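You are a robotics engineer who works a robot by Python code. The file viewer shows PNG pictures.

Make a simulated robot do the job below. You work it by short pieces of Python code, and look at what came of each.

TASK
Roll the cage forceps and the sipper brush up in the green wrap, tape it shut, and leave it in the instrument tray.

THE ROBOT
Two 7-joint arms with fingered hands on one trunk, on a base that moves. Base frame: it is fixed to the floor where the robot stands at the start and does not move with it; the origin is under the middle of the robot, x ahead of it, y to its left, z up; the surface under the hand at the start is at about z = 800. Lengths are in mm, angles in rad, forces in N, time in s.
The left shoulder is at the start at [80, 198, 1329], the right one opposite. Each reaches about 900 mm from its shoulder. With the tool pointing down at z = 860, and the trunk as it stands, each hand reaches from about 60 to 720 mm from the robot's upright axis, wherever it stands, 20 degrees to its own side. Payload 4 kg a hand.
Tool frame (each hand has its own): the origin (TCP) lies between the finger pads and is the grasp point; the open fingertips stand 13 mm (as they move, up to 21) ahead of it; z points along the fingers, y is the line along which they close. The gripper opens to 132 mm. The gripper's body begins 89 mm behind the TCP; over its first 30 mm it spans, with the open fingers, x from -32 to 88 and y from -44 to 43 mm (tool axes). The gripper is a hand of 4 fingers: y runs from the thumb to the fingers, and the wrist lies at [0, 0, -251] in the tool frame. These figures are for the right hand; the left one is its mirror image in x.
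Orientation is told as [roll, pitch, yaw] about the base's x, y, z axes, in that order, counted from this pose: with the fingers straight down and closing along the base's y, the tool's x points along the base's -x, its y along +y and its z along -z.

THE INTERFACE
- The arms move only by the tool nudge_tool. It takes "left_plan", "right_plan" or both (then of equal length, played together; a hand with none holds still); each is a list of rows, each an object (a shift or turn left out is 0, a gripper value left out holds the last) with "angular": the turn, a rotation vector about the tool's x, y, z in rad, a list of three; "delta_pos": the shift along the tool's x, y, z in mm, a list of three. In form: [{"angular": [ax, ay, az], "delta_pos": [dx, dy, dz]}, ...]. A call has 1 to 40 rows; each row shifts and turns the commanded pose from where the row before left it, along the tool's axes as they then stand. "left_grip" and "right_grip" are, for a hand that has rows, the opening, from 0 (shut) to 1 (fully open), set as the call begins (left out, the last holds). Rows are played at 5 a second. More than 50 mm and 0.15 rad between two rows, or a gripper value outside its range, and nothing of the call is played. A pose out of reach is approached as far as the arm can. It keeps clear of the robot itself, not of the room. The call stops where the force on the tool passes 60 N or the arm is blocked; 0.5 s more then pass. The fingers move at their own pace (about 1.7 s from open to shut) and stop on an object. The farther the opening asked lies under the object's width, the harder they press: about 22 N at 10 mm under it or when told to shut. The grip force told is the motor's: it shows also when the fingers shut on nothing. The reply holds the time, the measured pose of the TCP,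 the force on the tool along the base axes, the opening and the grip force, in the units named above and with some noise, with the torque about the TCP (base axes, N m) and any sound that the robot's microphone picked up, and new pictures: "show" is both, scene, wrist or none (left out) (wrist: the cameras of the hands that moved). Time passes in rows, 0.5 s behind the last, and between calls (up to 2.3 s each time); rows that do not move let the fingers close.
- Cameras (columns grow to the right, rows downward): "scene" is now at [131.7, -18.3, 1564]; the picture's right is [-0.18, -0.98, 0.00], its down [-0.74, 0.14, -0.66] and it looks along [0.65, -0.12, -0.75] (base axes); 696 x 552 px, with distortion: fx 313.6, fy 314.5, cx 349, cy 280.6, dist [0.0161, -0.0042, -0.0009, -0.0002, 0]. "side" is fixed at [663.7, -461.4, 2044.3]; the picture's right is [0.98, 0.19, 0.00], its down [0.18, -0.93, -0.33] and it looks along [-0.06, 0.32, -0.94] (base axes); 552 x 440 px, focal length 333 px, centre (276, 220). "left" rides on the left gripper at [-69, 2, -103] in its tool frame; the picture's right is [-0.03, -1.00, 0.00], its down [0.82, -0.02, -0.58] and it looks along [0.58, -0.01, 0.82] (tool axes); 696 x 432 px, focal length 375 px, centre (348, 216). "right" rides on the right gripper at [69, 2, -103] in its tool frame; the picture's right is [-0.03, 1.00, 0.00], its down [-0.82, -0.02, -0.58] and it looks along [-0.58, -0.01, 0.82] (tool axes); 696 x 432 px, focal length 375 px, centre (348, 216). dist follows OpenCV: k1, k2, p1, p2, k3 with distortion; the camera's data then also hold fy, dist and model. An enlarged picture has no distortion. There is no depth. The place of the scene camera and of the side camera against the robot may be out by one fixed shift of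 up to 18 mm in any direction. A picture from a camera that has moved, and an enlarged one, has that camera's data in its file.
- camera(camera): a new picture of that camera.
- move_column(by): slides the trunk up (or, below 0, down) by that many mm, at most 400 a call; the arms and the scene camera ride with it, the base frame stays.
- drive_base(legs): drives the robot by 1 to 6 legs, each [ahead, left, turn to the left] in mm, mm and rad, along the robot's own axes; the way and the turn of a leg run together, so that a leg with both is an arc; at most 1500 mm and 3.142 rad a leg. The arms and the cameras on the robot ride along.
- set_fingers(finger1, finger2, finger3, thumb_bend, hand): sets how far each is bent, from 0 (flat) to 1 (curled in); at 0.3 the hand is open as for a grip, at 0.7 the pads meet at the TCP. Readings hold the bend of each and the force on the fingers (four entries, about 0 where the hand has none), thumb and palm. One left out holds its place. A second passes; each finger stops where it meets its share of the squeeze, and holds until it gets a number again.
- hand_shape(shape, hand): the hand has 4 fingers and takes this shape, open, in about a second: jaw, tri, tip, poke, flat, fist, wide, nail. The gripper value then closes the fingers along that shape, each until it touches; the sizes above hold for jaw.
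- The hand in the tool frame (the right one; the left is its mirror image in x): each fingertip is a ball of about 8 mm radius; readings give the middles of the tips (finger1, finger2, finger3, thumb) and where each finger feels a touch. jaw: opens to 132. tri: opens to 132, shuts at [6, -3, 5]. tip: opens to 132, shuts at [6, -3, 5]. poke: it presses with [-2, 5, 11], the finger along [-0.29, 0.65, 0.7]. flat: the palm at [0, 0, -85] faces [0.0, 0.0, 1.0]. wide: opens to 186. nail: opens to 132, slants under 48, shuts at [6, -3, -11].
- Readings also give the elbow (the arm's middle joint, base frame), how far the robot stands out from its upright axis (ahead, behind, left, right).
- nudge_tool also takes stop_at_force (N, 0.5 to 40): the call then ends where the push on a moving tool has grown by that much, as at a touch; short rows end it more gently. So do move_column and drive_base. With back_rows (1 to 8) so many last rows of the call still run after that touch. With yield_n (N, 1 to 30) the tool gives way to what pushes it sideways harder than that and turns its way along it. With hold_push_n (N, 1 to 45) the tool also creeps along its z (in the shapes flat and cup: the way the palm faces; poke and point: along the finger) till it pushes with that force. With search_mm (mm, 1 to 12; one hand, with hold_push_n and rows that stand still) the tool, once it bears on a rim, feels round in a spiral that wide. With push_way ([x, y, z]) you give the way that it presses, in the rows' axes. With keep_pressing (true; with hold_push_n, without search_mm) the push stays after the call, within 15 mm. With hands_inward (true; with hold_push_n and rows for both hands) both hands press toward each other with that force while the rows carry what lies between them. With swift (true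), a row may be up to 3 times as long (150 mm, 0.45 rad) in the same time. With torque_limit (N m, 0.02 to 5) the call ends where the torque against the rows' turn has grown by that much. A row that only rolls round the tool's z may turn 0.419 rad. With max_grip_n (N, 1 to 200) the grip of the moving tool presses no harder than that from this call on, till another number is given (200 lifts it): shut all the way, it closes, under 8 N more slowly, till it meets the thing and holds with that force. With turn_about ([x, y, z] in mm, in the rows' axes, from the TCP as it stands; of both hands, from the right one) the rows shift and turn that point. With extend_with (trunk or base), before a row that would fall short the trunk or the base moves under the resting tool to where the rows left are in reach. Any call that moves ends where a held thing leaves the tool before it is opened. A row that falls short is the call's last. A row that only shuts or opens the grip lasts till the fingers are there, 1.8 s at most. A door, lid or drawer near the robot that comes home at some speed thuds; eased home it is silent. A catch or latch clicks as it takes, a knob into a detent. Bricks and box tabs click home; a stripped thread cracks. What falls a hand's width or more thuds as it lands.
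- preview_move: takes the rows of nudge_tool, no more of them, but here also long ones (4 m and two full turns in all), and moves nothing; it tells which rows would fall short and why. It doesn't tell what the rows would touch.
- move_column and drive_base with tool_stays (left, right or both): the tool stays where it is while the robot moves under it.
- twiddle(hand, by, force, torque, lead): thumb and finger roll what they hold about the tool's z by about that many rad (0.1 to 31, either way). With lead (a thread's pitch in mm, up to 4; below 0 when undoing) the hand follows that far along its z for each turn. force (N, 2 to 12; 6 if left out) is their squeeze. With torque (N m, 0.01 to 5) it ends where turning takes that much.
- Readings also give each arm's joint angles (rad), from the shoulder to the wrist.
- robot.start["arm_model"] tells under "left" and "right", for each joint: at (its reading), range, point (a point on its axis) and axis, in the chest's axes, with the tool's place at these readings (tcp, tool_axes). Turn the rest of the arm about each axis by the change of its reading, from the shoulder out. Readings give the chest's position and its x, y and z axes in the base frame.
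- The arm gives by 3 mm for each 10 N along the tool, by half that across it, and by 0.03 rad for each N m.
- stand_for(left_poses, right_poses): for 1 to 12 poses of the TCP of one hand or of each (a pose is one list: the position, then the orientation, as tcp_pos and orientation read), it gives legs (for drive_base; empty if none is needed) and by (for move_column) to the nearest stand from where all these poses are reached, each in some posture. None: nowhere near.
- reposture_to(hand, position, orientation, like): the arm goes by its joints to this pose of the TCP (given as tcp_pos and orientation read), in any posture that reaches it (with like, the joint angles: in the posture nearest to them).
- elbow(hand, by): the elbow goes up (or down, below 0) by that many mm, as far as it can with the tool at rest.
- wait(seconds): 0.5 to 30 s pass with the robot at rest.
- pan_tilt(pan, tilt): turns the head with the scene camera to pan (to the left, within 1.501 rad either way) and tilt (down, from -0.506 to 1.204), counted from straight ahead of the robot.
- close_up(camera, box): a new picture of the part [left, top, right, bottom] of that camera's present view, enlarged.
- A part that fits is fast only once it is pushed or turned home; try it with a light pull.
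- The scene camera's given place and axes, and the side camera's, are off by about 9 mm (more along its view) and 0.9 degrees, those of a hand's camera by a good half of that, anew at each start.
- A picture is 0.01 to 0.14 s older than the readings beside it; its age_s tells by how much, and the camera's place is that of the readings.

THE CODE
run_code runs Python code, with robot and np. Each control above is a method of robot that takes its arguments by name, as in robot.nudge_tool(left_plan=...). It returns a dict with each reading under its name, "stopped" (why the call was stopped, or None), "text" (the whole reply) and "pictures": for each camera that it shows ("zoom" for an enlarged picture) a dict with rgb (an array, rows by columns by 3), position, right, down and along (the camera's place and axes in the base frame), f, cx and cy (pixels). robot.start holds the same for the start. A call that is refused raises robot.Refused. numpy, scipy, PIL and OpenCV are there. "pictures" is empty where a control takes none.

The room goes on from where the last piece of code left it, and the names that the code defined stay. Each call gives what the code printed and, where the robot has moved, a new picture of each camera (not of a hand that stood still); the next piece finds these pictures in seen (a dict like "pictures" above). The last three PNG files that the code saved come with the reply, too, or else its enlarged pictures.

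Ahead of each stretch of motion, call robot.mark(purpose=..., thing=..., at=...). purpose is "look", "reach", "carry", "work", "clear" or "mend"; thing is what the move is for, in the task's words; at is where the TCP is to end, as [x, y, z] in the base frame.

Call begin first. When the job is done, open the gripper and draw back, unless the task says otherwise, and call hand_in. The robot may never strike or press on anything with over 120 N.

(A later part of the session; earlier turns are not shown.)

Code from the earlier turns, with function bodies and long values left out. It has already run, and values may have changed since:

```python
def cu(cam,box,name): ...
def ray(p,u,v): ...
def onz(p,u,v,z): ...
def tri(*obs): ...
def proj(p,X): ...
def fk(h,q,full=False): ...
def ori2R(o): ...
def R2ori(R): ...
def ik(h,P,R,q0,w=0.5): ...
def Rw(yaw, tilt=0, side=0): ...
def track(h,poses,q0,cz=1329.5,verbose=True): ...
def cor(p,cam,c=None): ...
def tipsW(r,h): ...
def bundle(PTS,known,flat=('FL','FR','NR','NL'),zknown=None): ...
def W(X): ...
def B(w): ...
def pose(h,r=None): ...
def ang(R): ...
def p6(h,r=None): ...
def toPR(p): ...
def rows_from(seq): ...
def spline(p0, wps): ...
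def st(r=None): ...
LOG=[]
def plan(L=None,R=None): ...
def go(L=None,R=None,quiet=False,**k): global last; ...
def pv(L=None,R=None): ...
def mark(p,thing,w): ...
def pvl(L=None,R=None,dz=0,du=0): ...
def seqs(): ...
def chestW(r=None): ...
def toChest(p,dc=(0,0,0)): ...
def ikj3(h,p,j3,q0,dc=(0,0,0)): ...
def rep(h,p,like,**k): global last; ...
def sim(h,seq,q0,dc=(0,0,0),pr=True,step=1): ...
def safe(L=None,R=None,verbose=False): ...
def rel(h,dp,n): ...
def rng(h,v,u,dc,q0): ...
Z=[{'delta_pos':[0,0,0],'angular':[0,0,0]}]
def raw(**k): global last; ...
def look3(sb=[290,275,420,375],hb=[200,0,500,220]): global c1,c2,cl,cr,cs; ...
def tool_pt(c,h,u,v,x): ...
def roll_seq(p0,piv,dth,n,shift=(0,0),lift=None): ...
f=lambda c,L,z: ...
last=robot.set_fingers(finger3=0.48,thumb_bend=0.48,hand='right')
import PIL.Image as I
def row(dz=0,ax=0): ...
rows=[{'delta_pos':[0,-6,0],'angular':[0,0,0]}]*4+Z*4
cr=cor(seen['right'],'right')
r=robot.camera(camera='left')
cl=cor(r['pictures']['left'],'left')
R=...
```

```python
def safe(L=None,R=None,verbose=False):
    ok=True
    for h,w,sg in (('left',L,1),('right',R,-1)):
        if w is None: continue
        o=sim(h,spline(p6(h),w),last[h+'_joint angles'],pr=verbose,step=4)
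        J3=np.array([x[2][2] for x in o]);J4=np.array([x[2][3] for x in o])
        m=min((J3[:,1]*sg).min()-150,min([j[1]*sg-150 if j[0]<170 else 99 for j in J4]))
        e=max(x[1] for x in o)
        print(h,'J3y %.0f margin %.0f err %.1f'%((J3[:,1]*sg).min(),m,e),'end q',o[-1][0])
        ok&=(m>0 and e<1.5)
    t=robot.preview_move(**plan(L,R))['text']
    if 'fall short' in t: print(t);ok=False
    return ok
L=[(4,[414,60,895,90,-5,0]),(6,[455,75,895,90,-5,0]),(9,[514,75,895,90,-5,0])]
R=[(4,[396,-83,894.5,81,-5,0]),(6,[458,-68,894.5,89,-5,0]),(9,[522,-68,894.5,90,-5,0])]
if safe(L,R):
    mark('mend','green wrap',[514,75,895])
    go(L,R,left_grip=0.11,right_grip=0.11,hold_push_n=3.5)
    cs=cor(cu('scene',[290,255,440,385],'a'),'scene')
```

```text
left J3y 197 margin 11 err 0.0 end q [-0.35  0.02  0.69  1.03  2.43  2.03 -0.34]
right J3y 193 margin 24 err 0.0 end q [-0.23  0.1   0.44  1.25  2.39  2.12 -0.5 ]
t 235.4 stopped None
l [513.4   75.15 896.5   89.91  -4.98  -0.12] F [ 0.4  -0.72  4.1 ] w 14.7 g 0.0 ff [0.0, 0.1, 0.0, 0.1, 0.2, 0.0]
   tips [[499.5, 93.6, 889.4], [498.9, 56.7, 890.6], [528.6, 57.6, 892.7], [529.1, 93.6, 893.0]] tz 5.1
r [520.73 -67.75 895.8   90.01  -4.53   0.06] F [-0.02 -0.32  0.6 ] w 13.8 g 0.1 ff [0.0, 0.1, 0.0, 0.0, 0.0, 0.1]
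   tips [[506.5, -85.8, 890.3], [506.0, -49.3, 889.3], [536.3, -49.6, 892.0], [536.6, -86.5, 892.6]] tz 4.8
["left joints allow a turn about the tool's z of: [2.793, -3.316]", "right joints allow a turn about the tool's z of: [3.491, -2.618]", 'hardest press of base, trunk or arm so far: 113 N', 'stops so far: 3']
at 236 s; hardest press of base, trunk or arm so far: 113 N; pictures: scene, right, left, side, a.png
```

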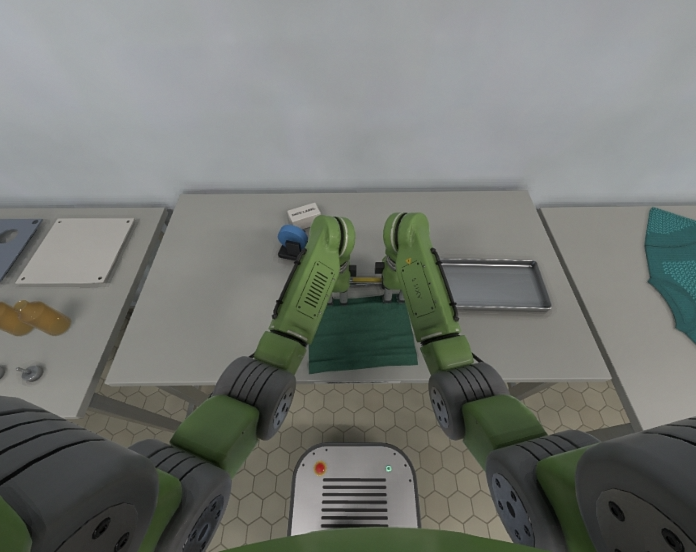

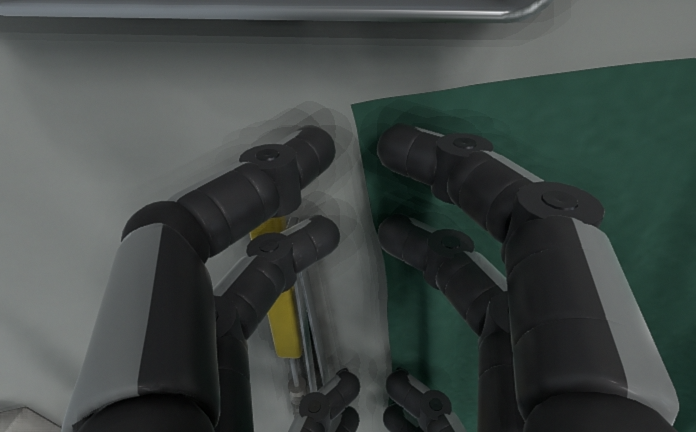

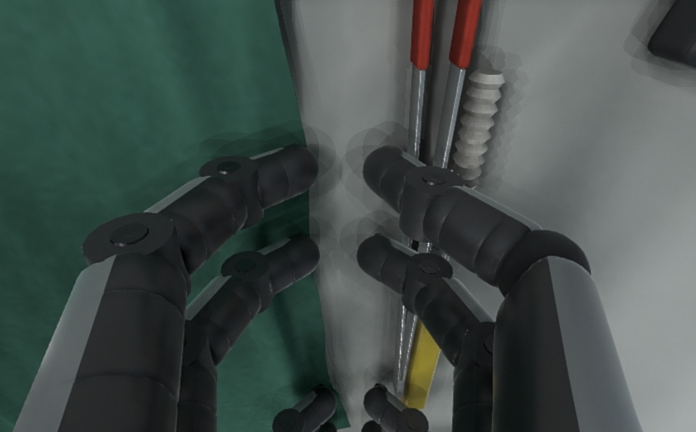

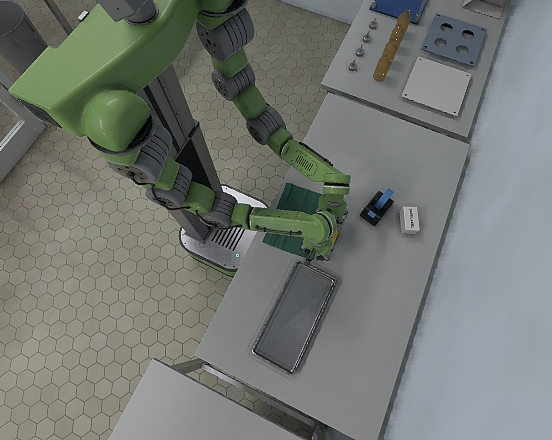

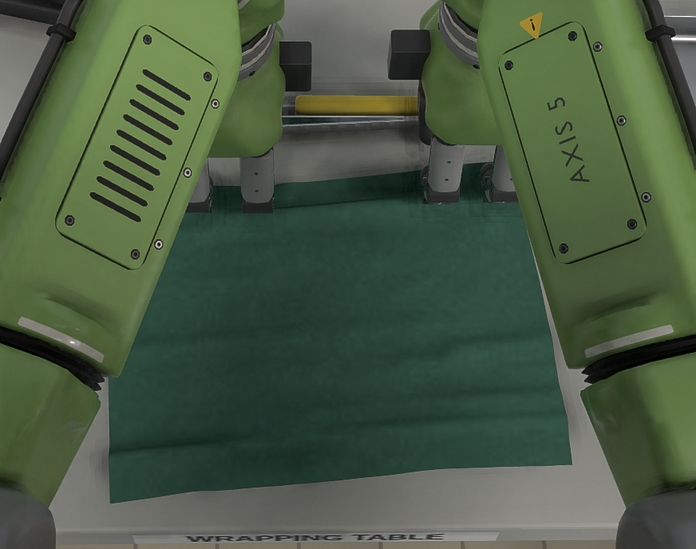

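```python
cl=cor(seen['left'],'left');cr=cor(seen['right'],'right')
print('near edge',f(cs,[(110,502),(200,492),(330,481),(450,467),(571,464)],882))
print('far edge',f(cs,[(215,186),(280,183),(350,178),(420,170),(475,164)],882), f(cr,[(351,105),(368,200),(386,300),(388,360)],882), f(cl,[(275,0),(300,140),(318,290),(330,380)],882))
print('left edge',f(cs,[(110,502),(109,380)],882),'right edge',f(cs,[(571,464),(555,345),(528,230)],882),f(cr,[(351,105),(500,78),(690,58)],882))
print('handle',f(cs,[(297,97),(418,97)],892),f(cs,[(297,113),(418,113)],882),f(cr,[(250,226),(285,222),(277,355),(300,355)],892))
print('forceps',f(cl,[(424,2),(470,2),(421,68),(459,68),(402,330),(415,330),(398,395)],890),'bristles',f(cl,[(487,75),(468,180)],890))
cd=cor(cu('side',[275,170,365,270],'a'),'side')
```

```text
near edge [[307.0, 138.0], [312.0, 89.0], [318.0, 17.0], [326.0, -50.0], [328.0, -118.0]]
far edge [[506.0, 86.0], [508.0, 45.0], [512.0, 1.0], [517.0, -44.0], [522.0, -79.0]] [[522.0, -99.0], [517.0, -61.0], [508.0, -4.0], [505.0, 46.0]] [[497.0, 141.0], [501.0, 102.0], [505.0, 31.0], [509.0, -41.0]]
left edge [[307.0, 138.0], [377.0, 144.0]] right edge [[328.0, -118.0], [399.0, -116.0], [474.0, -108.0]] [[522.0, -99.0], [476.0, -108.0], [424.0, -113.0]]
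handle [[566.0, 34.0], [566.0, -44.0]] [[560.0, 34.0], [560.0, -45.0]] [[562.0, -55.0], [548.0, -57.0], [564.0, 31.0], [552.0, 30.0]]
forceps [[534.0, 142.0], [546.0, 142.0], [536.0, 126.0], [547.0, 126.0], [543.0, 10.0], [549.0, 9.0], [546.0, -48.0]] bristles [[555.0, 124.0], [557.0, 89.0]]
at 236 s; hardest press of base, trunk or arm so far: 113 N; pictures: a.png
```

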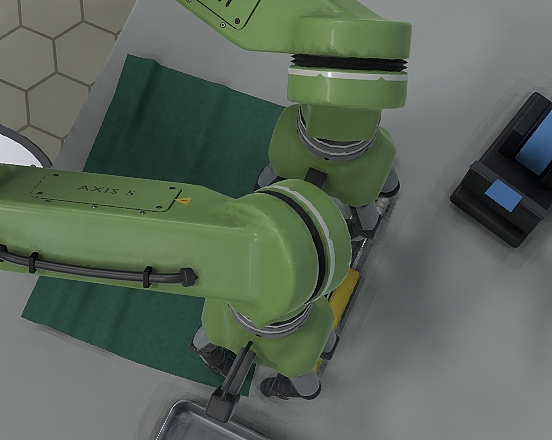

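```python
for i,r in enumerate(LOG[:30]):
    try:
        print(i,r['t'],[(r[h+'_shape'],p6(h,r).round(0).tolist(),r[h+'_gripper_width'],r[h+'_grip_force'],r[h+'_finger forces'][:4]) for h in ('left','right')])
    except Exception as e: print(i,e)
```

```text
0 12.2 [('jaw', [365.0, 382.0, 972.0, 122.0, -1.0, 0.0], 33.2, 0.1, [0.1, 0.0, 0.0, 0.0]), ('jaw', [408.0, -390.0, 958.0, 82.0, -0.0, -0.0], 34.7, 0.0, [0.1, 0.1, 0.0, 0.0])]
1 12.9 [('jaw', [366.0, 382.0, 972.0, 122.0, -1.0, 0.0], 33.2, 0.0, [0.1, 0.1, 0.0, 0.1]), ('jaw', [408.0, -390.0, 957.0, 82.0, -0.0, -0.0], 34.7, 0.2, [0.0, 0.1, 0.0, 0.0])]
2 14.5 [('jaw', [400.0, 375.0, 972.0, 122.0, -1.0, 0.0], 33.2, 0.0, [0.0, 0.0, 0.0, 0.0]), ('jaw', [408.0, -390.0, 957.0, 82.0, -0.0, -0.0], 34.7, 0.1, [0.0, 0.0, 0.0, 0.0])]
3 16.4 [('jaw', [359.0, 365.0, 935.0, 102.0, 0.0, 0.0], 33.2, 0.1, [0.0, 0.1, 0.1, 0.0]), ('jaw', [408.0, -391.0, 957.0, 82.0, -0.0, -0.0], 34.7, 0.1, [0.0, 0.0, 0.1, 0.0])]
4 18.4 [('jaw', [400.0, 361.0, 936.0, 98.0, -0.0, 0.0], 33.2, 0.0, [0.0, 0.1, 0.0, 0.0]), ('jaw', [408.0, -390.0, 957.0, 82.0, -0.0, -0.0], 34.7, 0.0, [0.0, 0.1, 0.1, 0.1])]
5 23.5 [('jaw', [339.0, 354.0, 904.0, 94.0, 0.0, -0.0], 33.2, 0.0, [0.0, 0.0, 0.0, 0.1]), ('jaw', [401.0, -353.0, 904.0, 92.0, 0.0, -0.0], 34.7, 0.1, [0.0, 0.0, 0.0, 0.1])]
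6 25.4 [('jaw', [339.0, 355.0, 894.0, 94.0, 0.0, -0.0], 33.5, 0.1, [0.1, 0.0, 0.1, 0.1]), ('jaw', [401.0, -353.0, 895.0, 92.0, 0.0, -0.0], 34.8, 0.0, [0.0, 0.0, 0.2, 0.0])]
7 27.1 [('jaw', [336.0, 354.0, 895.0, 94.0, 0.0, -0.0], 8.7, 9.2, [9.7, 8.9, 8.2, 0.1]), ('jaw', [400.0, -353.0, 894.0, 92.0, 0.0, -0.0], 8.9, 10.3, [8.6, 9.1, 10.6, 0.0])]
8 28.7 [('jaw', [337.0, 355.0, 925.0, 94.0, 0.0, -0.0], 8.7, 9.8, [9.5, 9.1, 8.4, 0.0]), ('jaw', [401.0, -353.0, 939.0, 92.0, 0.0, -0.0], 9.2, 10.3, [8.6, 9.2, 9.4, 0.0])]
9 33.0 [('jaw', [454.0, 250.0, 936.0, 89.0, -0.0, 0.0], 8.6, 10.2, [9.5, 9.1, 8.3, 0.1]), ('jaw', [464.0, 28.0, 906.0, 90.0, -0.0, 0.0], 9.3, 9.4, [8.3, 9.1, 9.2, 0.1])]
10 35.1 [('jaw', [454.0, 250.0, 935.0, 89.0, -0.0, 0.0], 8.6, 9.9, [9.4, 9.1, 8.4, 0.0]), ('jaw', [463.0, 31.0, 894.0, 90.0, -0.0, 0.0], 9.3, 9.9, [8.6, 9.4, 9.6, 0.1])]
11 40.1 [('jaw', [477.0, -5.0, 910.0, 88.0, -0.0, 0.0], 8.6, 10.1, [9.5, 9.1, 8.4, 0.0]), ('jaw', [454.0, -188.0, 948.0, 90.0, 0.0, 0.0], 23.6, 0.0, [0.0, 0.0, 0.1, 0.0])]
12 41.6 [('jaw', [478.0, -5.0, 905.0, 88.0, -0.0, 0.0], 8.6, 9.7, [10.0, 9.1, 8.6, 0.0]), ('jaw', [455.0, -188.0, 948.0, 90.0, 0.0, 0.0], 23.6, 0.1, [0.0, 0.0, 0.0, 0.1])]
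13 45.2 [('jaw', [448.0, 78.0, 941.0, 90.0, 0.0, -0.0], 21.8, 0.1, [0.0, 0.1, 0.0, 0.1]), ('jaw', [448.0, -74.0, 939.0, 90.0, 0.0, -0.0], 22.6, 0.1, [0.0, 0.0, 0.0, 0.0])]
14 48.9 [('jaw', [514.0, 95.0, 900.0, 90.0, -0.0, -0.0], 22.4, 0.1, [0.1, 0.1, 0.0, 0.1]), ('jaw', [514.0, -45.0, 900.0, 90.0, -0.0, 0.0], 23.7, 0.0, [0.0, 0.0, 0.1, 0.1])]
15 50.6 [('jaw', [516.0, 95.0, 893.0, 90.0, -0.0, -0.0], 20.8, 2.1, [0.0, 0.1, 0.0, 0.1]), ('jaw', [518.0, -43.0, 894.0, 90.0, -0.0, 0.0], 23.4, 0.0, [0.0, 0.0, 0.0, 0.0])]
16 52.8 [('jaw', [516.0, 95.0, 894.0, 90.0, -0.0, -1.0], 5.2, 13.4, [0.0, 0.1, 0.0, 0.1]), ('jaw', [517.0, -41.0, 896.0, 90.0, -0.0, 0.0], 0.0, 14.0, [0.0, 0.1, 0.1, 0.0])]
17 54.1 [('jaw', [512.0, 95.0, 904.0, 90.0, 0.0, -0.0], 0.2, 5.1, [0.0, 0.0, 0.1, 0.0]), ('jaw', [514.0, -43.0, 909.0, 90.0, -0.0, 0.0], 0.0, 13.3, [0.1, 0.0, 0.0, 0.1])]
18 59.2 [('jaw', [521.0, 94.0, 902.0, 90.0, 0.0, -0.0], 19.1, 0.0, [0.0, 0.0, 0.0, 0.0]), ('jaw', [513.0, -43.0, 909.0, 90.0, -0.0, 0.0], 0.0, 13.7, [0.1, 0.0, 0.0, 0.0])]
19 61.3 [('jaw', [521.0, 93.0, 895.0, 90.0, 0.0, -0.0], 18.8, 0.0, [0.1, 0.2, 0.0, 0.1]), ('jaw', [514.0, -43.0, 909.0, 90.0, -0.0, 0.0], 0.0, 13.9, [0.0, 0.0, 0.0, 0.0])]
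20 65.2 [('jaw', [521.0, 93.0, 897.0, 90.0, -0.0, -0.0], 0.2, 9.8, [0.0, 0.0, 0.1, 0.0]), ('jaw', [513.0, -43.0, 907.0, 90.0, -0.0, 0.0], 0.0, 14.0, [0.0, 0.1, 0.0, 0.0])]
21 66.5 [('jaw', [514.0, 94.0, 904.0, 90.0, 0.0, 0.0], 0.2, 14.2, [0.0, 0.0, 0.0, 0.0]), ('jaw', [513.0, -42.0, 908.0, 90.0, -0.0, 0.0], 0.0, 13.9, [0.0, 0.0, 0.0, 0.0])]
22 68.8 [('jaw', [476.0, 96.0, 910.0, 90.0, 0.0, 0.0], 0.2, 13.5, [0.0, 0.0, 0.0, 0.0]), ('jaw', [473.0, -41.0, 911.0, 90.0, -0.0, 0.0], 0.0, 14.4, [0.0, 0.0, 0.1, 0.0])]
23 70.4 [('jaw', [456.0, 96.0, 908.0, 88.0, -0.0, -0.0], 0.2, 14.0, [0.0, 0.1, 0.0, 0.0]), ('jaw', [450.0, -43.0, 908.0, 88.0, 0.0, 0.0], 0.0, 13.8, [0.0, 0.0, 0.0, 0.0])]
24 71.3 [('jaw', [448.0, 96.0, 909.0, 88.0, -0.0, -0.0], 0.2, 14.7, [0.0, 0.0, 0.0, 0.0]), ('jaw', [446.0, -41.0, 910.0, 88.0, 0.0, 0.0], 0.0, 13.8, [0.1, 0.0, 0.0, 0.0])]
25 73.2 [('jaw', [462.0, 97.0, 919.0, 88.0, 8.0, -0.0], 44.4, 0.1, [0.0, 0.1, 0.0, 0.0]), ('jaw', [454.0, -39.0, 916.0, 88.0, 8.0, -0.0], 39.4, 0.1, [0.0, 0.0, 0.0, 0.0])]
26 74.3 [('jaw', [464.0, 97.0, 905.0, 88.0, -0.0, 0.0], 39.1, 0.1, [0.0, 0.0, 0.0, 0.0]), ('jaw', [464.0, -38.0, 907.0, 88.0, -0.0, 0.0], 33.3, 0.0, [0.0, 0.0, 0.1, 0.1])]
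27 75.8 [('jaw', [466.0, 98.0, 894.0, 88.0, -0.0, 0.0], 39.3, 0.0, [0.0, 0.0, 0.0, 0.0]), ('jaw', [462.0, -38.0, 896.0, 88.0, -0.0, -0.0], 33.8, 0.1, [0.1, 0.0, 0.0, 0.0])]
28 77.7 [('jaw', [466.0, 99.0, 896.0, 88.0, -0.0, 0.0], 21.9, 6.3, [7.4, 6.5, 5.9, 0.0]), ('jaw', [462.0, -38.0, 896.0, 88.0, -0.0, -0.0], 15.5, 5.9, [0.0, 3.7, 5.4, 0.0])]
29 85.8 [('jaw', [458.0, 99.0, 912.0, 88.0, -36.0, 0.0], 14.6, 4.5, [0.1, 1.0, 0.0, 0.0]), ('jaw', [456.0, -37.0, 908.0, 88.0, -36.0, -0.0], 12.9, 4.5, [0.0, 0.7, 0.7, 0.1])]
at 236 s; hardest press of base, trunk or arm so far: 113 N; pictures: none, as the robot has not moved
```

```python
L=[(2,[511,78,915,90,-3,0]),(4,[484,140,930,94,0,0]),(3,[482,142,930,95,0,0])]
R=[(2,[519,-67,915,90,-3,0]),(4,[552,2,920,90.5,0,0]),(3,[553,10,898,90.5,0,0])]
if safe(L,R):
    mark('reach','cage forceps and sipper brush',[553,10,894])
    go(L,R,left_grip=0.18,right_grip=0.28,quiet=True)
    go(None,rel('right',[0,0,-6,0,0,0],3),stop_at_force=2)
    c2=cor(cu('right',[200,0,500,330],'c'),'right')
```

```text
left J3y 197 margin 47 err 0.0 end q [-0.2  -0.16  0.9   1.08  2.29  2.32 -0.56]
right J3y 174 margin 24 err 0.0 end q [-0.36  0.41  0.32  0.97  2.43  2.09 -0.37]
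t 239.6 stopped stopped in row 3 (right hand): the force on the tool changed by as much as was asked; the commanded pose now lies on the row's line, as far along as the tool got
l [481.67 141.89 928.7   94.88  -0.12  -0.1 ] F [-0.49  0.29 -0.6 ] w 23.9 g 0.1 ff [0.1, 0.0, 0.0, 0.0, 0.0, 0.0]
   tips [[459.7, 157.9, 923.9], [463.4, 121.9, 923.0], [503.6, 126.2, 924.1], [500.4, 161.4, 923.2]] tz 5.2
r [554.57   8.3  894.7   90.36  -0.06  -0.23] F [ 0.32 -0.43  0.1 ] w 37.1 g 0.0 ff [0.1, 0.0, 0.0, 0.0, 0.0, 0.0]
   tips [[527.3, -10.4, 889.7], [527.9, 26.0, 889.5], [581.0, 26.3, 889.6], [581.7, -9.2, 890.1]] tz 5.0
["right joints allow a turn about the tool's z of: [3.316, -2.618]", 'hardest press of base, trunk or arm so far: 113 N', 'stops so far: 3', "stopped in row 3 (right hand): the force on the tool changed by as much as was asked; the commanded pose now lies on the row's line, as far along as the tool got"]
at 240 s; hardest press of base, trunk or arm so far: 113 N; pictures: scene, right, left, side, c.png
```

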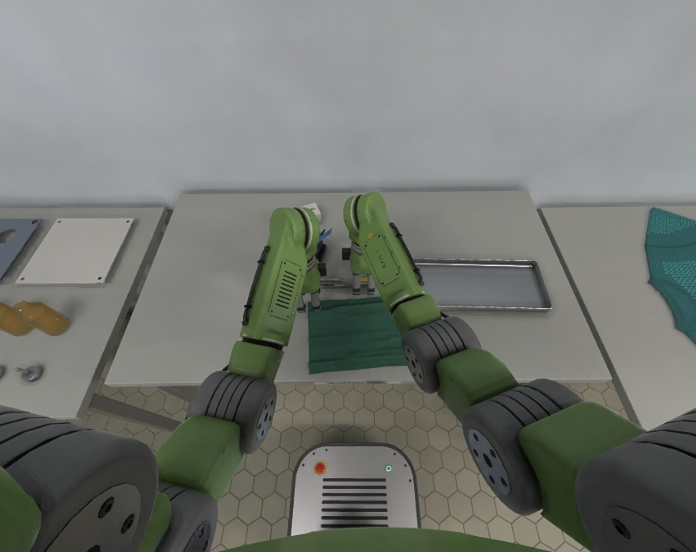

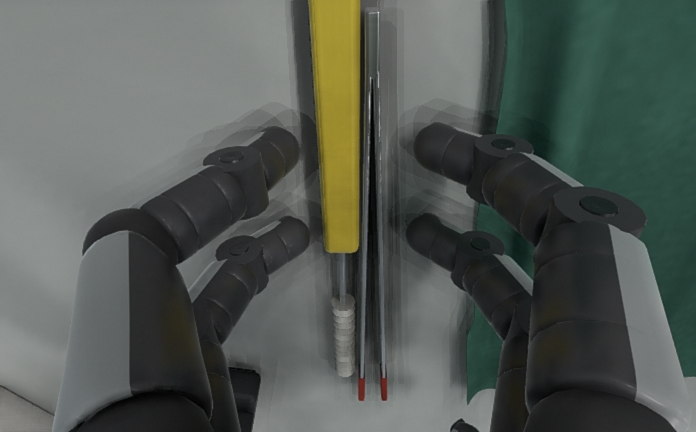

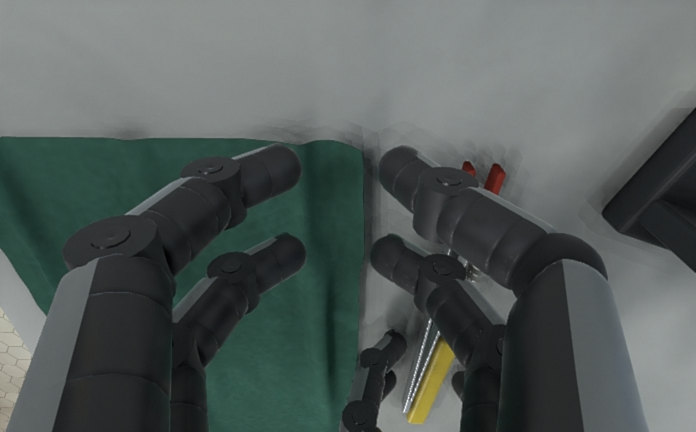

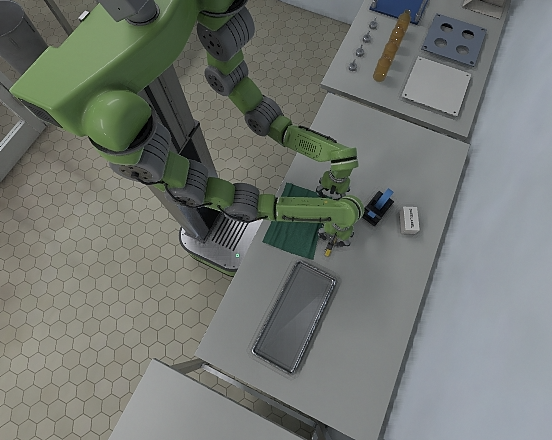

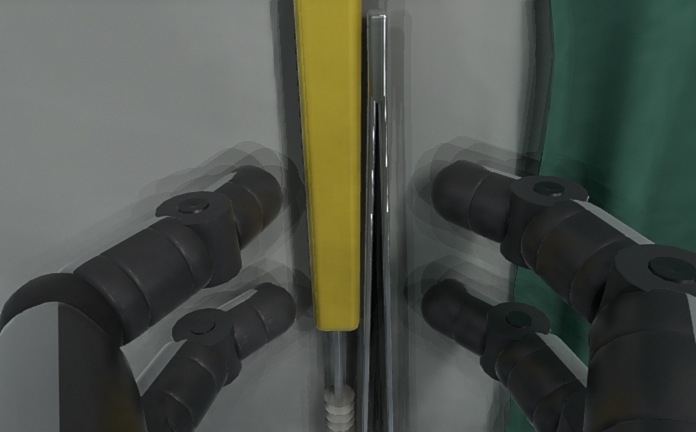

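```python
raw(right_plan=[row(0.6)]+Z*4,right_grip=0,max_grip_n=10)
mark('carry','cage forceps and sipper brush',[435,-19,896])
go(None,[(4,[551,8,915,90.5,0,0])])
c2=cor(cu('right',[200,0,500,430],'c'),'right')
```

```text
t 241.2 stopped None
l [481.35 141.91 928.9   94.88  -0.12  -0.1 ] F [ 0.18 -0.68  0.2 ] w 23.9 g 0.0 ff [0.0, 0.0, 0.1, 0.0, 0.0, 0.0]
   tips [[459.4, 157.9, 924.1], [463.1, 121.9, 923.2], [503.3, 126.2, 924.3], [500.1, 161.5, 923.4]] tz 5.2
r [553.57   8.96 893.    90.36  -0.17  -0.23] F [-0.29  0.34  0.8 ] w 19.4 g 9.9 ff [8.6, 8.6, 8.0, 0.0, 9.8, 0.1]
   tips [[535.8, -9.0, 887.5], [534.9, 26.8, 888.9], [569.9, 27.3, 887.7], [568.4, -9.1, 888.5]] tz 4.8
["right joints allow a turn about the tool's z of: [3.316, -2.618]", 'hardest press of base, trunk or arm so far: 113 N', 'stops so far: 3']
t 242.3 stopped None
l [481.38 141.81 928.9   94.88  -0.12  -0.1 ] F [ 0.71 -0.74 -0.5 ] w 23.9 g 0.1 ff [0.0, 0.1, 0.0, 0.1, 0.0, 0.0]
   tips [[459.4, 157.8, 924.1], [463.1, 121.8, 923.2], [503.3, 126.1, 924.3], [500.1, 161.4, 923.4]] tz 5.2
r [550.43   7.52 915.7   90.81  -0.23   0.23] F [-1.    0.67  0.1 ] w 19.4 g 10.6 ff [8.7, 8.5, 8.1, 0.0, 9.2, 0.0]
   tips [[532.8, -10.5, 910.1], [531.6, 25.3, 911.7], [566.6, 26.1, 910.5], [565.4, -10.3, 911.1]] tz 4.8
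["right joints allow a turn about the tool's z of: [3.491, -2.618]", 'hardest press of base, trunk or arm so far: 113 N', 'stops so far: 3']
at 242 s; hardest press of base, trunk or arm so far: 113 N; pictures: scene, right, side, c.png
```

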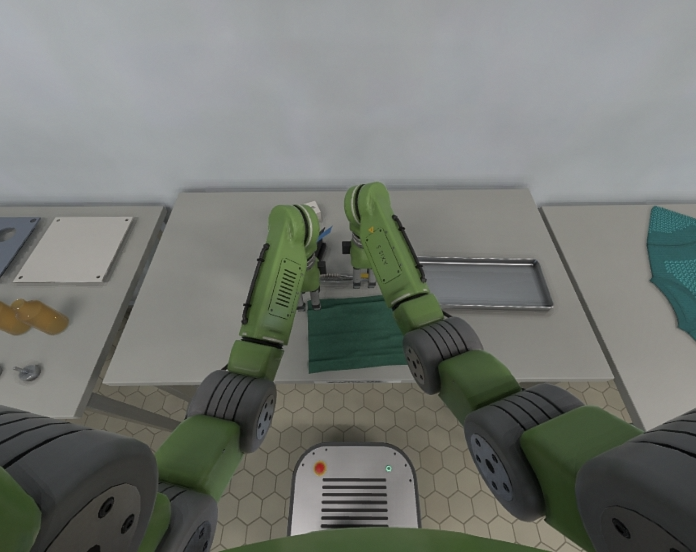

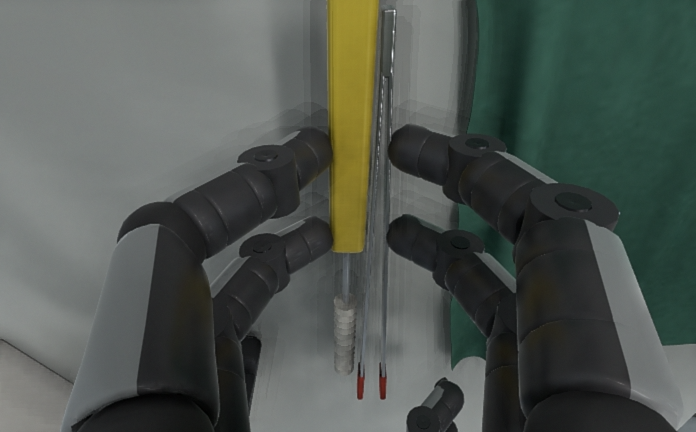

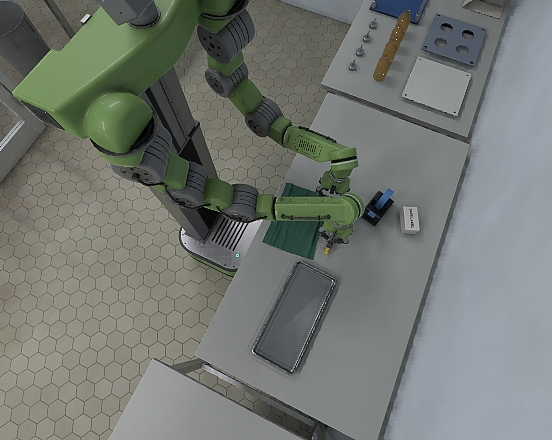

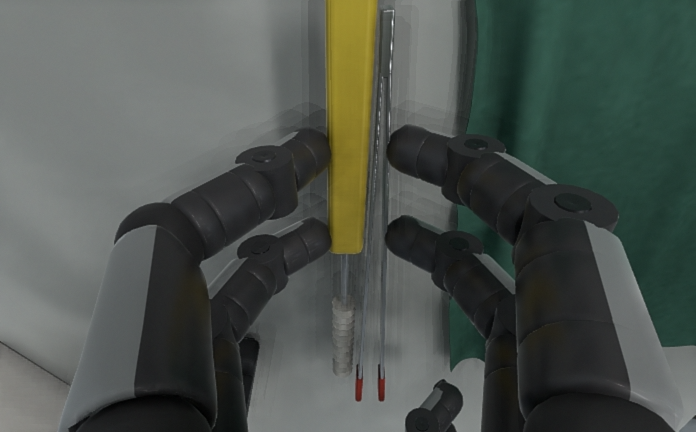

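```python
L=[(3,[482,142,958,95,0,0]),(8,[480,140,958,95,0,0])]
R=[(3,[530,-8,918,92,0,0]),(5,[445,-20,917,96,0,0]),(3,[435.5,-20.5,899,96.2,0,0])]
if safe(L,R):
    go(L,R,quiet=True)
    go(None,rel('right',[0,0,-6,0,0,0],3),stop_at_force=1.5)
    cs=cor(cu('scene',[295,275,435,385],'a'),'scene')
```

```text
left J3y 203 margin 53 err 0.0 end q [-0.21 -0.19  1.01  1.08  2.19  2.46 -0.66]
right J3y 176 margin 11 err 0.0 end q [-0.39 -0.11  0.58  1.4   2.24  2.38 -0.62]
t 246.6 stopped stopped in row 3 (right hand): the force on the tool changed by as much as was asked; the commanded pose now lies on the row's line, as far along as the tool got
l [480.71 140.81 956.2   94.88  -0.12  -0.1 ] F [-0.03  0.51  0.4 ] w 23.9 g 0.0 ff [0.1, 0.0, 0.0, 0.0, 0.0, 0.0]
   tips [[458.8, 156.8, 951.4], [462.5, 120.8, 950.5], [502.6, 125.1, 951.6], [499.4, 160.4, 950.7]] tz 5.2
r [434.   -20.37 893.9   96.14   0.17  -0.02] F [0.53 0.35 0.3 ] w 19.6 g 10.2 ff [8.6, 8.6, 8.0, 0.1, 9.1, 0.0]
   tips [[418.1, -40.0, 888.5], [413.6, -4.5, 890.0], [448.3, -0.4, 888.6], [450.5, -36.8, 889.3]] tz 4.8
["right joints allow a turn about the tool's z of: [3.665, -2.618]", 'hardest press of base, trunk or arm so far: 113 N', 'stops so far: 3', "stopped in row 3 (right hand): the force on the tool changed by as much as was asked; the commanded pose now lies on the row's line, as far along as the tool got"]
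at 247 s; hardest press of base, trunk or arm so far: 113 N; pictures: scene, right, left, side, a.png
```

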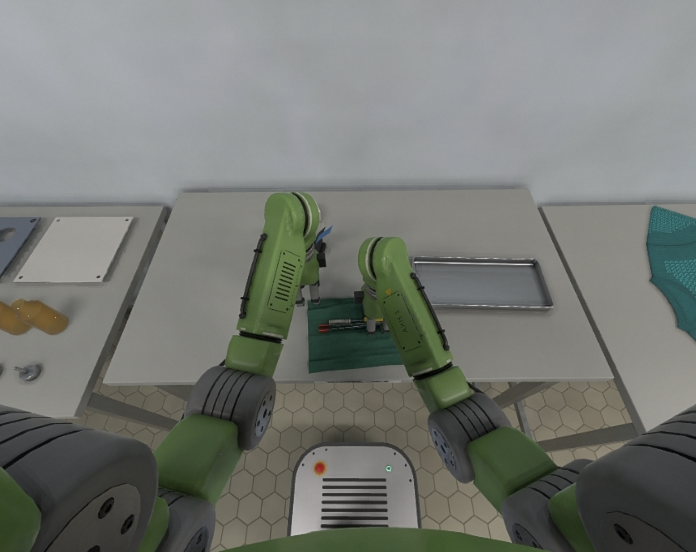

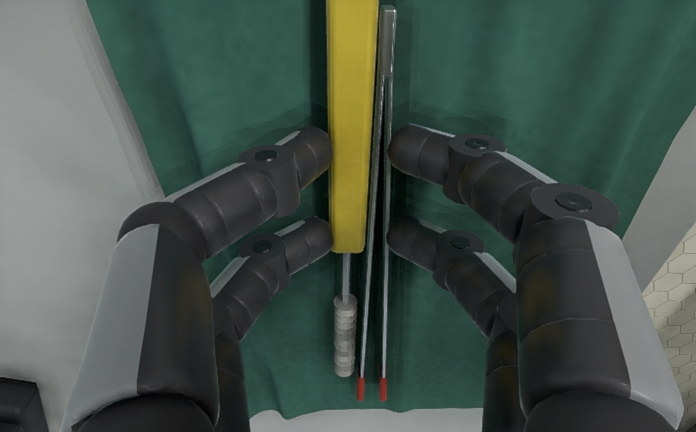

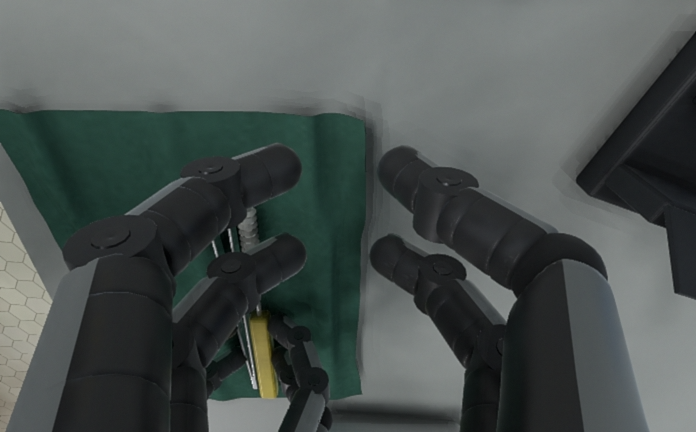

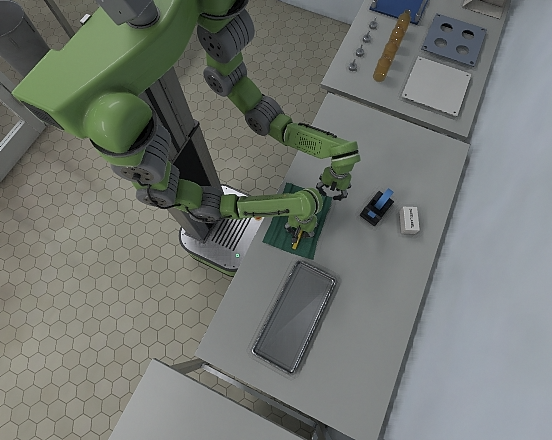

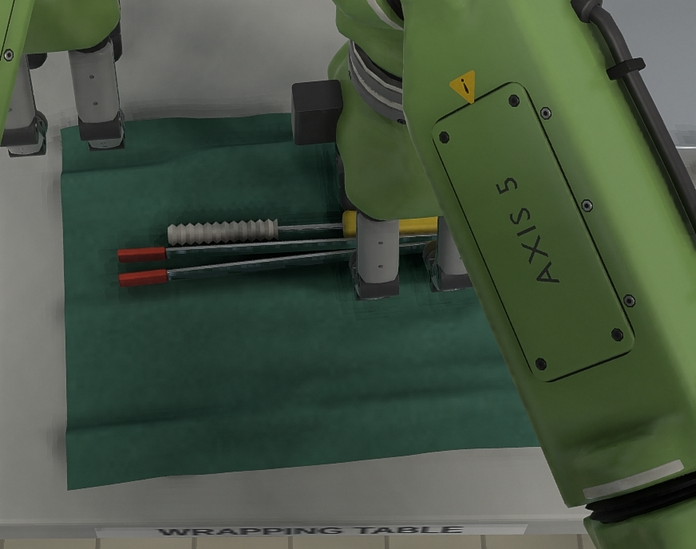

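```python
c1=cor(cu('left',[270,80,410,170],'b'),'left');c2=cor(cu('right',[220,370,400,432],'c'),'right')
c3=cor(cu('left',[280,340,420,430],'a'),'left')
```

```text
at 247 s; hardest press of base, trunk or arm so far: 113 N; pictures: b.png, c.png, a.png
```

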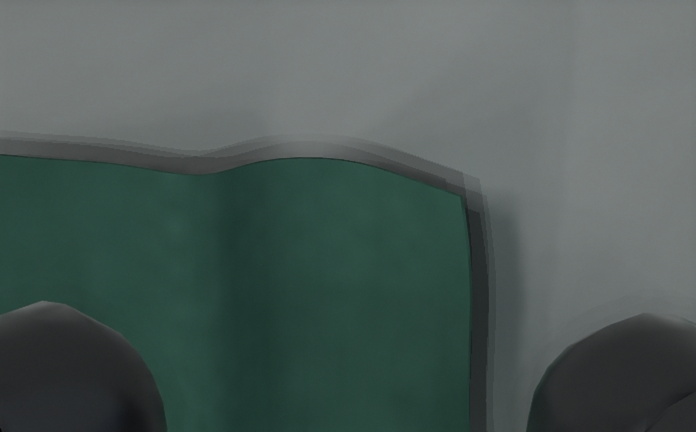

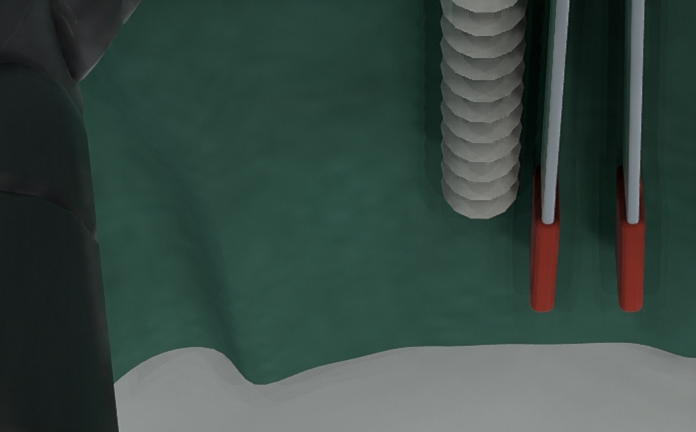

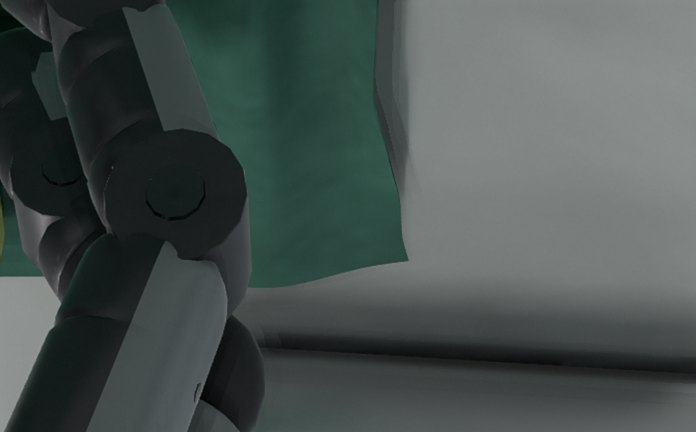

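```python
mark('reach','green wrap',[500,-42,896])
go(None,[(2,[434,-20.4,895,96.2,0,0])],right_grip=0.23,quiet=True)
L=[(3,[482,135,945,95,0,0]),(5,[492,108,912,95.5,0,0])]
R=[(3,[436,-21,918,96,0,0]),(5,[507,-42,914,96,0,0])]
if safe(L,R):
    go(L,R,left_grip=0.18,right_grip=0.18)
    cs=cor(cu('scene',[300,275,420,345],'a'),'scene');c1=cor(cu('left',[230,40,470,330],'b'),'left');c2=cor(cu('right',[230,0,470,330],'c'),'right')
```

```text
left J3y 200 margin 50 err 0.0 end q [-0.28 -0.05  0.8   1.06  2.32  2.27 -0.45]
right J3y 192 margin 12 err 0.0 end q [-0.28  0.11  0.54  1.2   2.27  2.35 -0.7 ]
t 250.2 stopped None
l [492.5  108.03 913.4   95.34   0.12   0.05] F [-0.43 -0.73  0.8 ] w 23.9 g 0.2 ff [0.1, 0.0, 0.0, 0.0, 0.0, 0.0]
   tips [[470.4, 123.8, 908.8], [474.4, 87.9, 907.7], [514.5, 92.5, 908.6], [511.0, 127.7, 907.9]] tz 5.2
r [507.71 -40.15 912.6   96.09   0.11  -0.01] F [-0.31 -0.39  0.5 ] w 23.1 g 0.0 ff [0.0, 0.1, 0.1, 0.0, 0.0, 0.0]
   tips [[489.5, -59.9, 907.7], [486.1, -23.6, 907.7], [525.4, -20.1, 907.6], [529.1, -55.8, 907.7]] tz 4.9
["left joints allow a turn about the tool's z of: [2.618, -3.491]", "right joints allow a turn about the tool's z of: [3.665, -2.443]", 'hardest press of base, trunk or arm so far: 113 N', 'stops so far: 3']
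at 250 s; hardest press of base, trunk or arm so far: 113 N; pictures: scene, right, left, side, a.png, b.png, c.png
```

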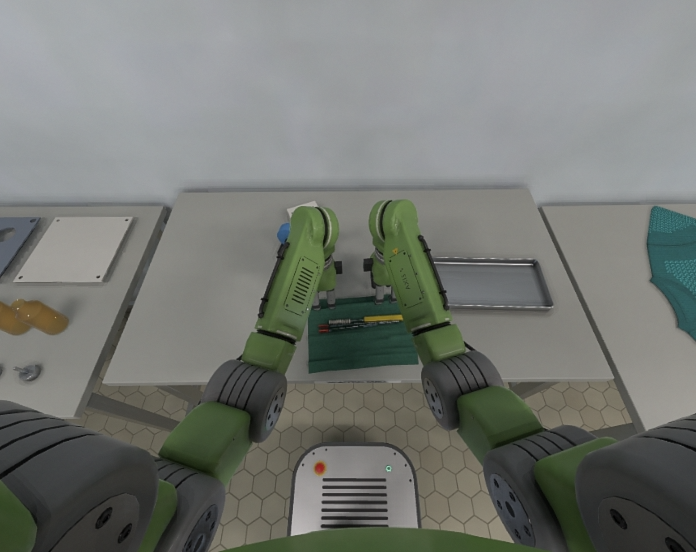

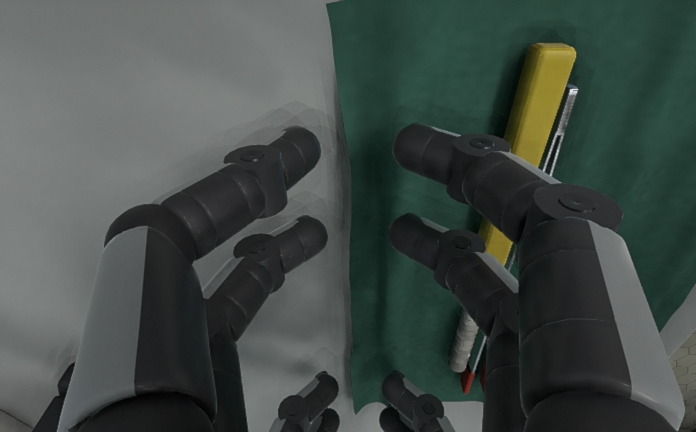

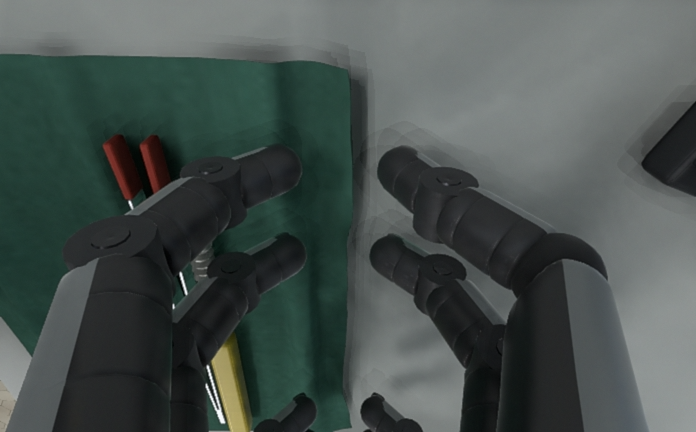

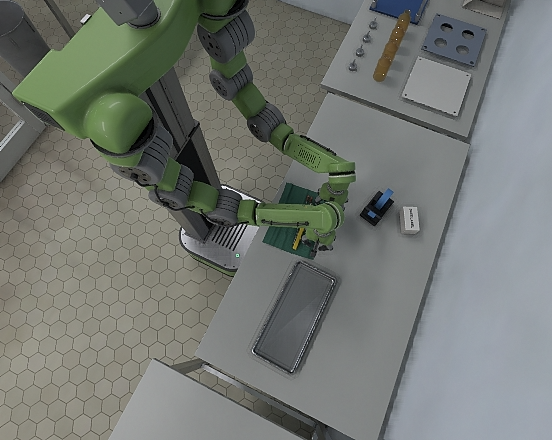

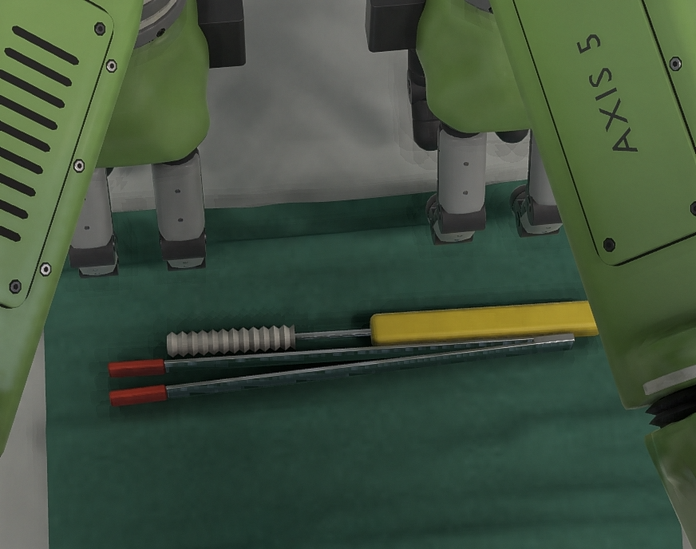

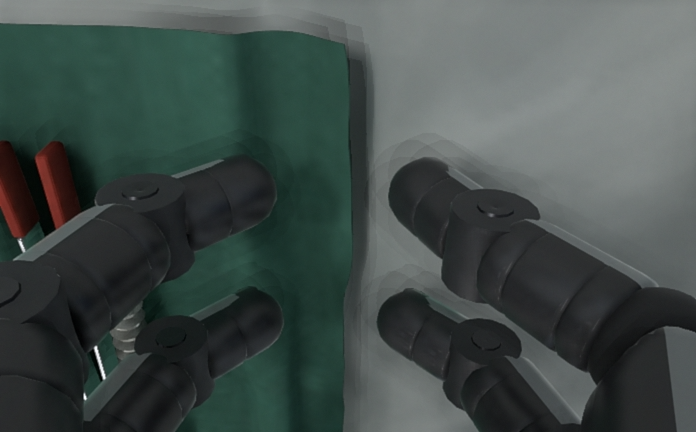

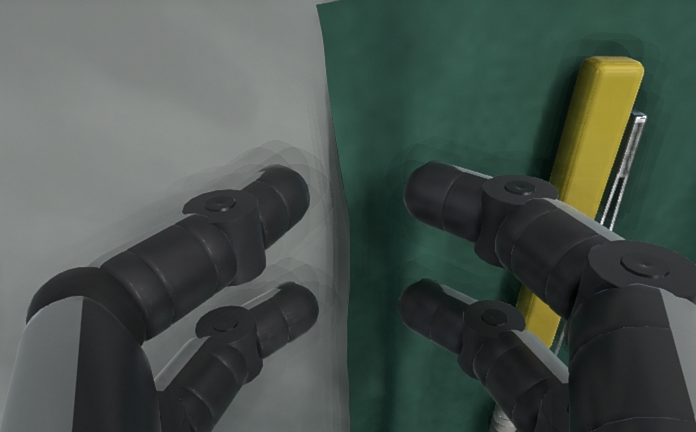

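```python
cl=cor(seen['left'],'left');cr=cor(seen['right'],'right')
def edge_pts(c,rows,x0,x1):
    im=c['rgb'].astype(float);g=im[...,1]-im[...,0]
    out=[]
    for y in rows:
        s=g[y,x0:x1]>18
        k=np.where(s[:-1]!=s[1:])[0]
        if len(k): out.append((x0+k[0]+0.5,y))
    return out
eL=edge_pts(cl,range(75,400,25),330,370);eR=edge_pts(cr,range(10,400,25),320,365)
im=cs['rgb'].astype(float);g=im[...,1]-im[...,0]
eS=[]
for x in [125,140,220,260,300,340,380,420,495]:
    k=np.where(g[170:240,x]>15)[0]
    if len(k): eS.append((x,170+k[0]-0.5))
for z in (882,888):
    print(z,'L',np.round([W(onz(cl,*p,z))[:2] for p in eL],1).tolist())
    print(z,'R',np.round([W(onz(cr,*p,z))[:2] for p in eR],1).tolist())
    print(z,'S',np.round([W(onz(cs,*p,z))[:2] for p in eS],1).tolist())
print('brush far side',f(cs,[(170,333),(290,326),(375,314),(590,301)],891),'forceps near',f(cs,[(110,406),(300,378),(572,349)],884))
```

```text
882 L [[491.3, 150.0], [493.3, 141.6], [494.4, 132.4], [496.0, 122.4], [497.8, 111.5], [499.3, 99.6], [499.6, 86.3], [499.4, 71.7], [501.7, 55.7], [503.3, 37.7], [505.5, 17.6], [506.9, -5.2], [507.9, -31.2]]
882 R [[521.3, -96.0], [519.6, -88.5], [518.5, -80.5], [516.9, -71.9], [514.9, -62.5], [512.6, -52.4], [508.9, -41.5], [507.5, -29.4], [506.4, -16.1], [505.7, -1.4], [504.8, 14.9], [502.9, 32.9], [501.2, 53.2], [498.8, 75.9], [497.9, 102.0], [494.8, 131.6]]
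882 S [[502.5, 117.9], [503.0, 111.1], [504.0, 74.5], [505.0, 56.2], [507.1, 38.0], [508.1, 19.6], [509.7, 1.3], [511.8, -17.1], [517.0, -51.8]]
888 L [[491.1, 151.7], [493.0, 143.6], [494.1, 134.8], [495.6, 125.3], [497.3, 114.9], [498.7, 103.5], [499.0, 90.9], [498.9, 76.8], [501.0, 61.6], [502.5, 44.4], [504.7, 25.3], [506.0, 3.5], [506.9, -21.4]]
888 R [[521.1, -96.8], [519.5, -89.7], [518.4, -82.0], [516.9, -73.7], [514.9, -64.8], [512.8, -55.1], [509.2, -44.7], [507.9, -33.1], [506.8, -20.3], [506.1, -6.3], [505.3, 9.3], [503.4, 26.6], [501.8, 45.9], [499.5, 67.7], [498.7, 92.7], [495.7, 121.1]]
888 S [[499.2, 117.2], [499.7, 110.4], [500.6, 74.2], [501.6, 56.1], [503.7, 37.9], [504.7, 19.8], [506.2, 1.6], [508.3, -16.7], [513.5, -51.0]]
brush far side [[437.0, 94.0], [440.0, 42.0], [446.0, 5.0], [452.0, -89.0]] forceps near [[406.0, 119.0], [419.0, 38.0], [433.0, -80.0]]
at 250 s; hardest press of base, trunk or arm so far: 113 N; pictures: none, as the robot has not moved
```

```python
L=[(4,[495.5,108,898,96.5,0,0])];R=[(4,[509,-40,898,98.5,0,0])]
go(L,R,quiet=True)
raw(left_plan=[row(2.0),row(1.0)]+Z*2,right_plan=[row(2.0),row(1.0)]+Z*2,hold_push_n=2.5)
cs=cor(cu('scene',[300,275,420,345],'a'),'scene');c1=cor(cu('left',[250,40,450,330],'b'),'left');c2=cor(cu('right',[250,0,450,300],'c'),'right')
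```

```text
t 252.7 stopped None
l [495.41 107.55 895.    96.66  -0.23   0.03] F [-0.68 -0.18  1.8 ] w 23.9 g 0.1 ff [0.0, 0.1, 0.0, 0.1, 0.0, 0.0]
   tips [[473.0, 122.9, 890.2], [477.8, 87.0, 889.2], [517.8, 92.5, 890.4], [513.5, 127.7, 889.6]] tz 5.2
r [508.87 -39.85 894.7   98.38   0.04  -0.12] F [-1.08 -0.59  2.7 ] w 23.2 g 0.0 ff [0.0, 0.0, 0.1, 0.0, 0.1, 0.0]
   tips [[491.5, -60.3, 889.9], [486.7, -24.2, 889.8], [525.7, -19.1, 889.6], [530.9, -54.6, 889.8]] tz 4.9
["left joints allow a turn about the tool's z of: [2.793, -3.491]", "right joints allow a turn about the tool's z of: [3.665, -2.443]", 'hardest press of base, trunk or arm so far: 113 N', 'stops so far: 3']
at 253 s; hardest press of base, trunk or arm so far: 113 N; pictures: scene, right, left, side, a.png, b.png, c.png
```

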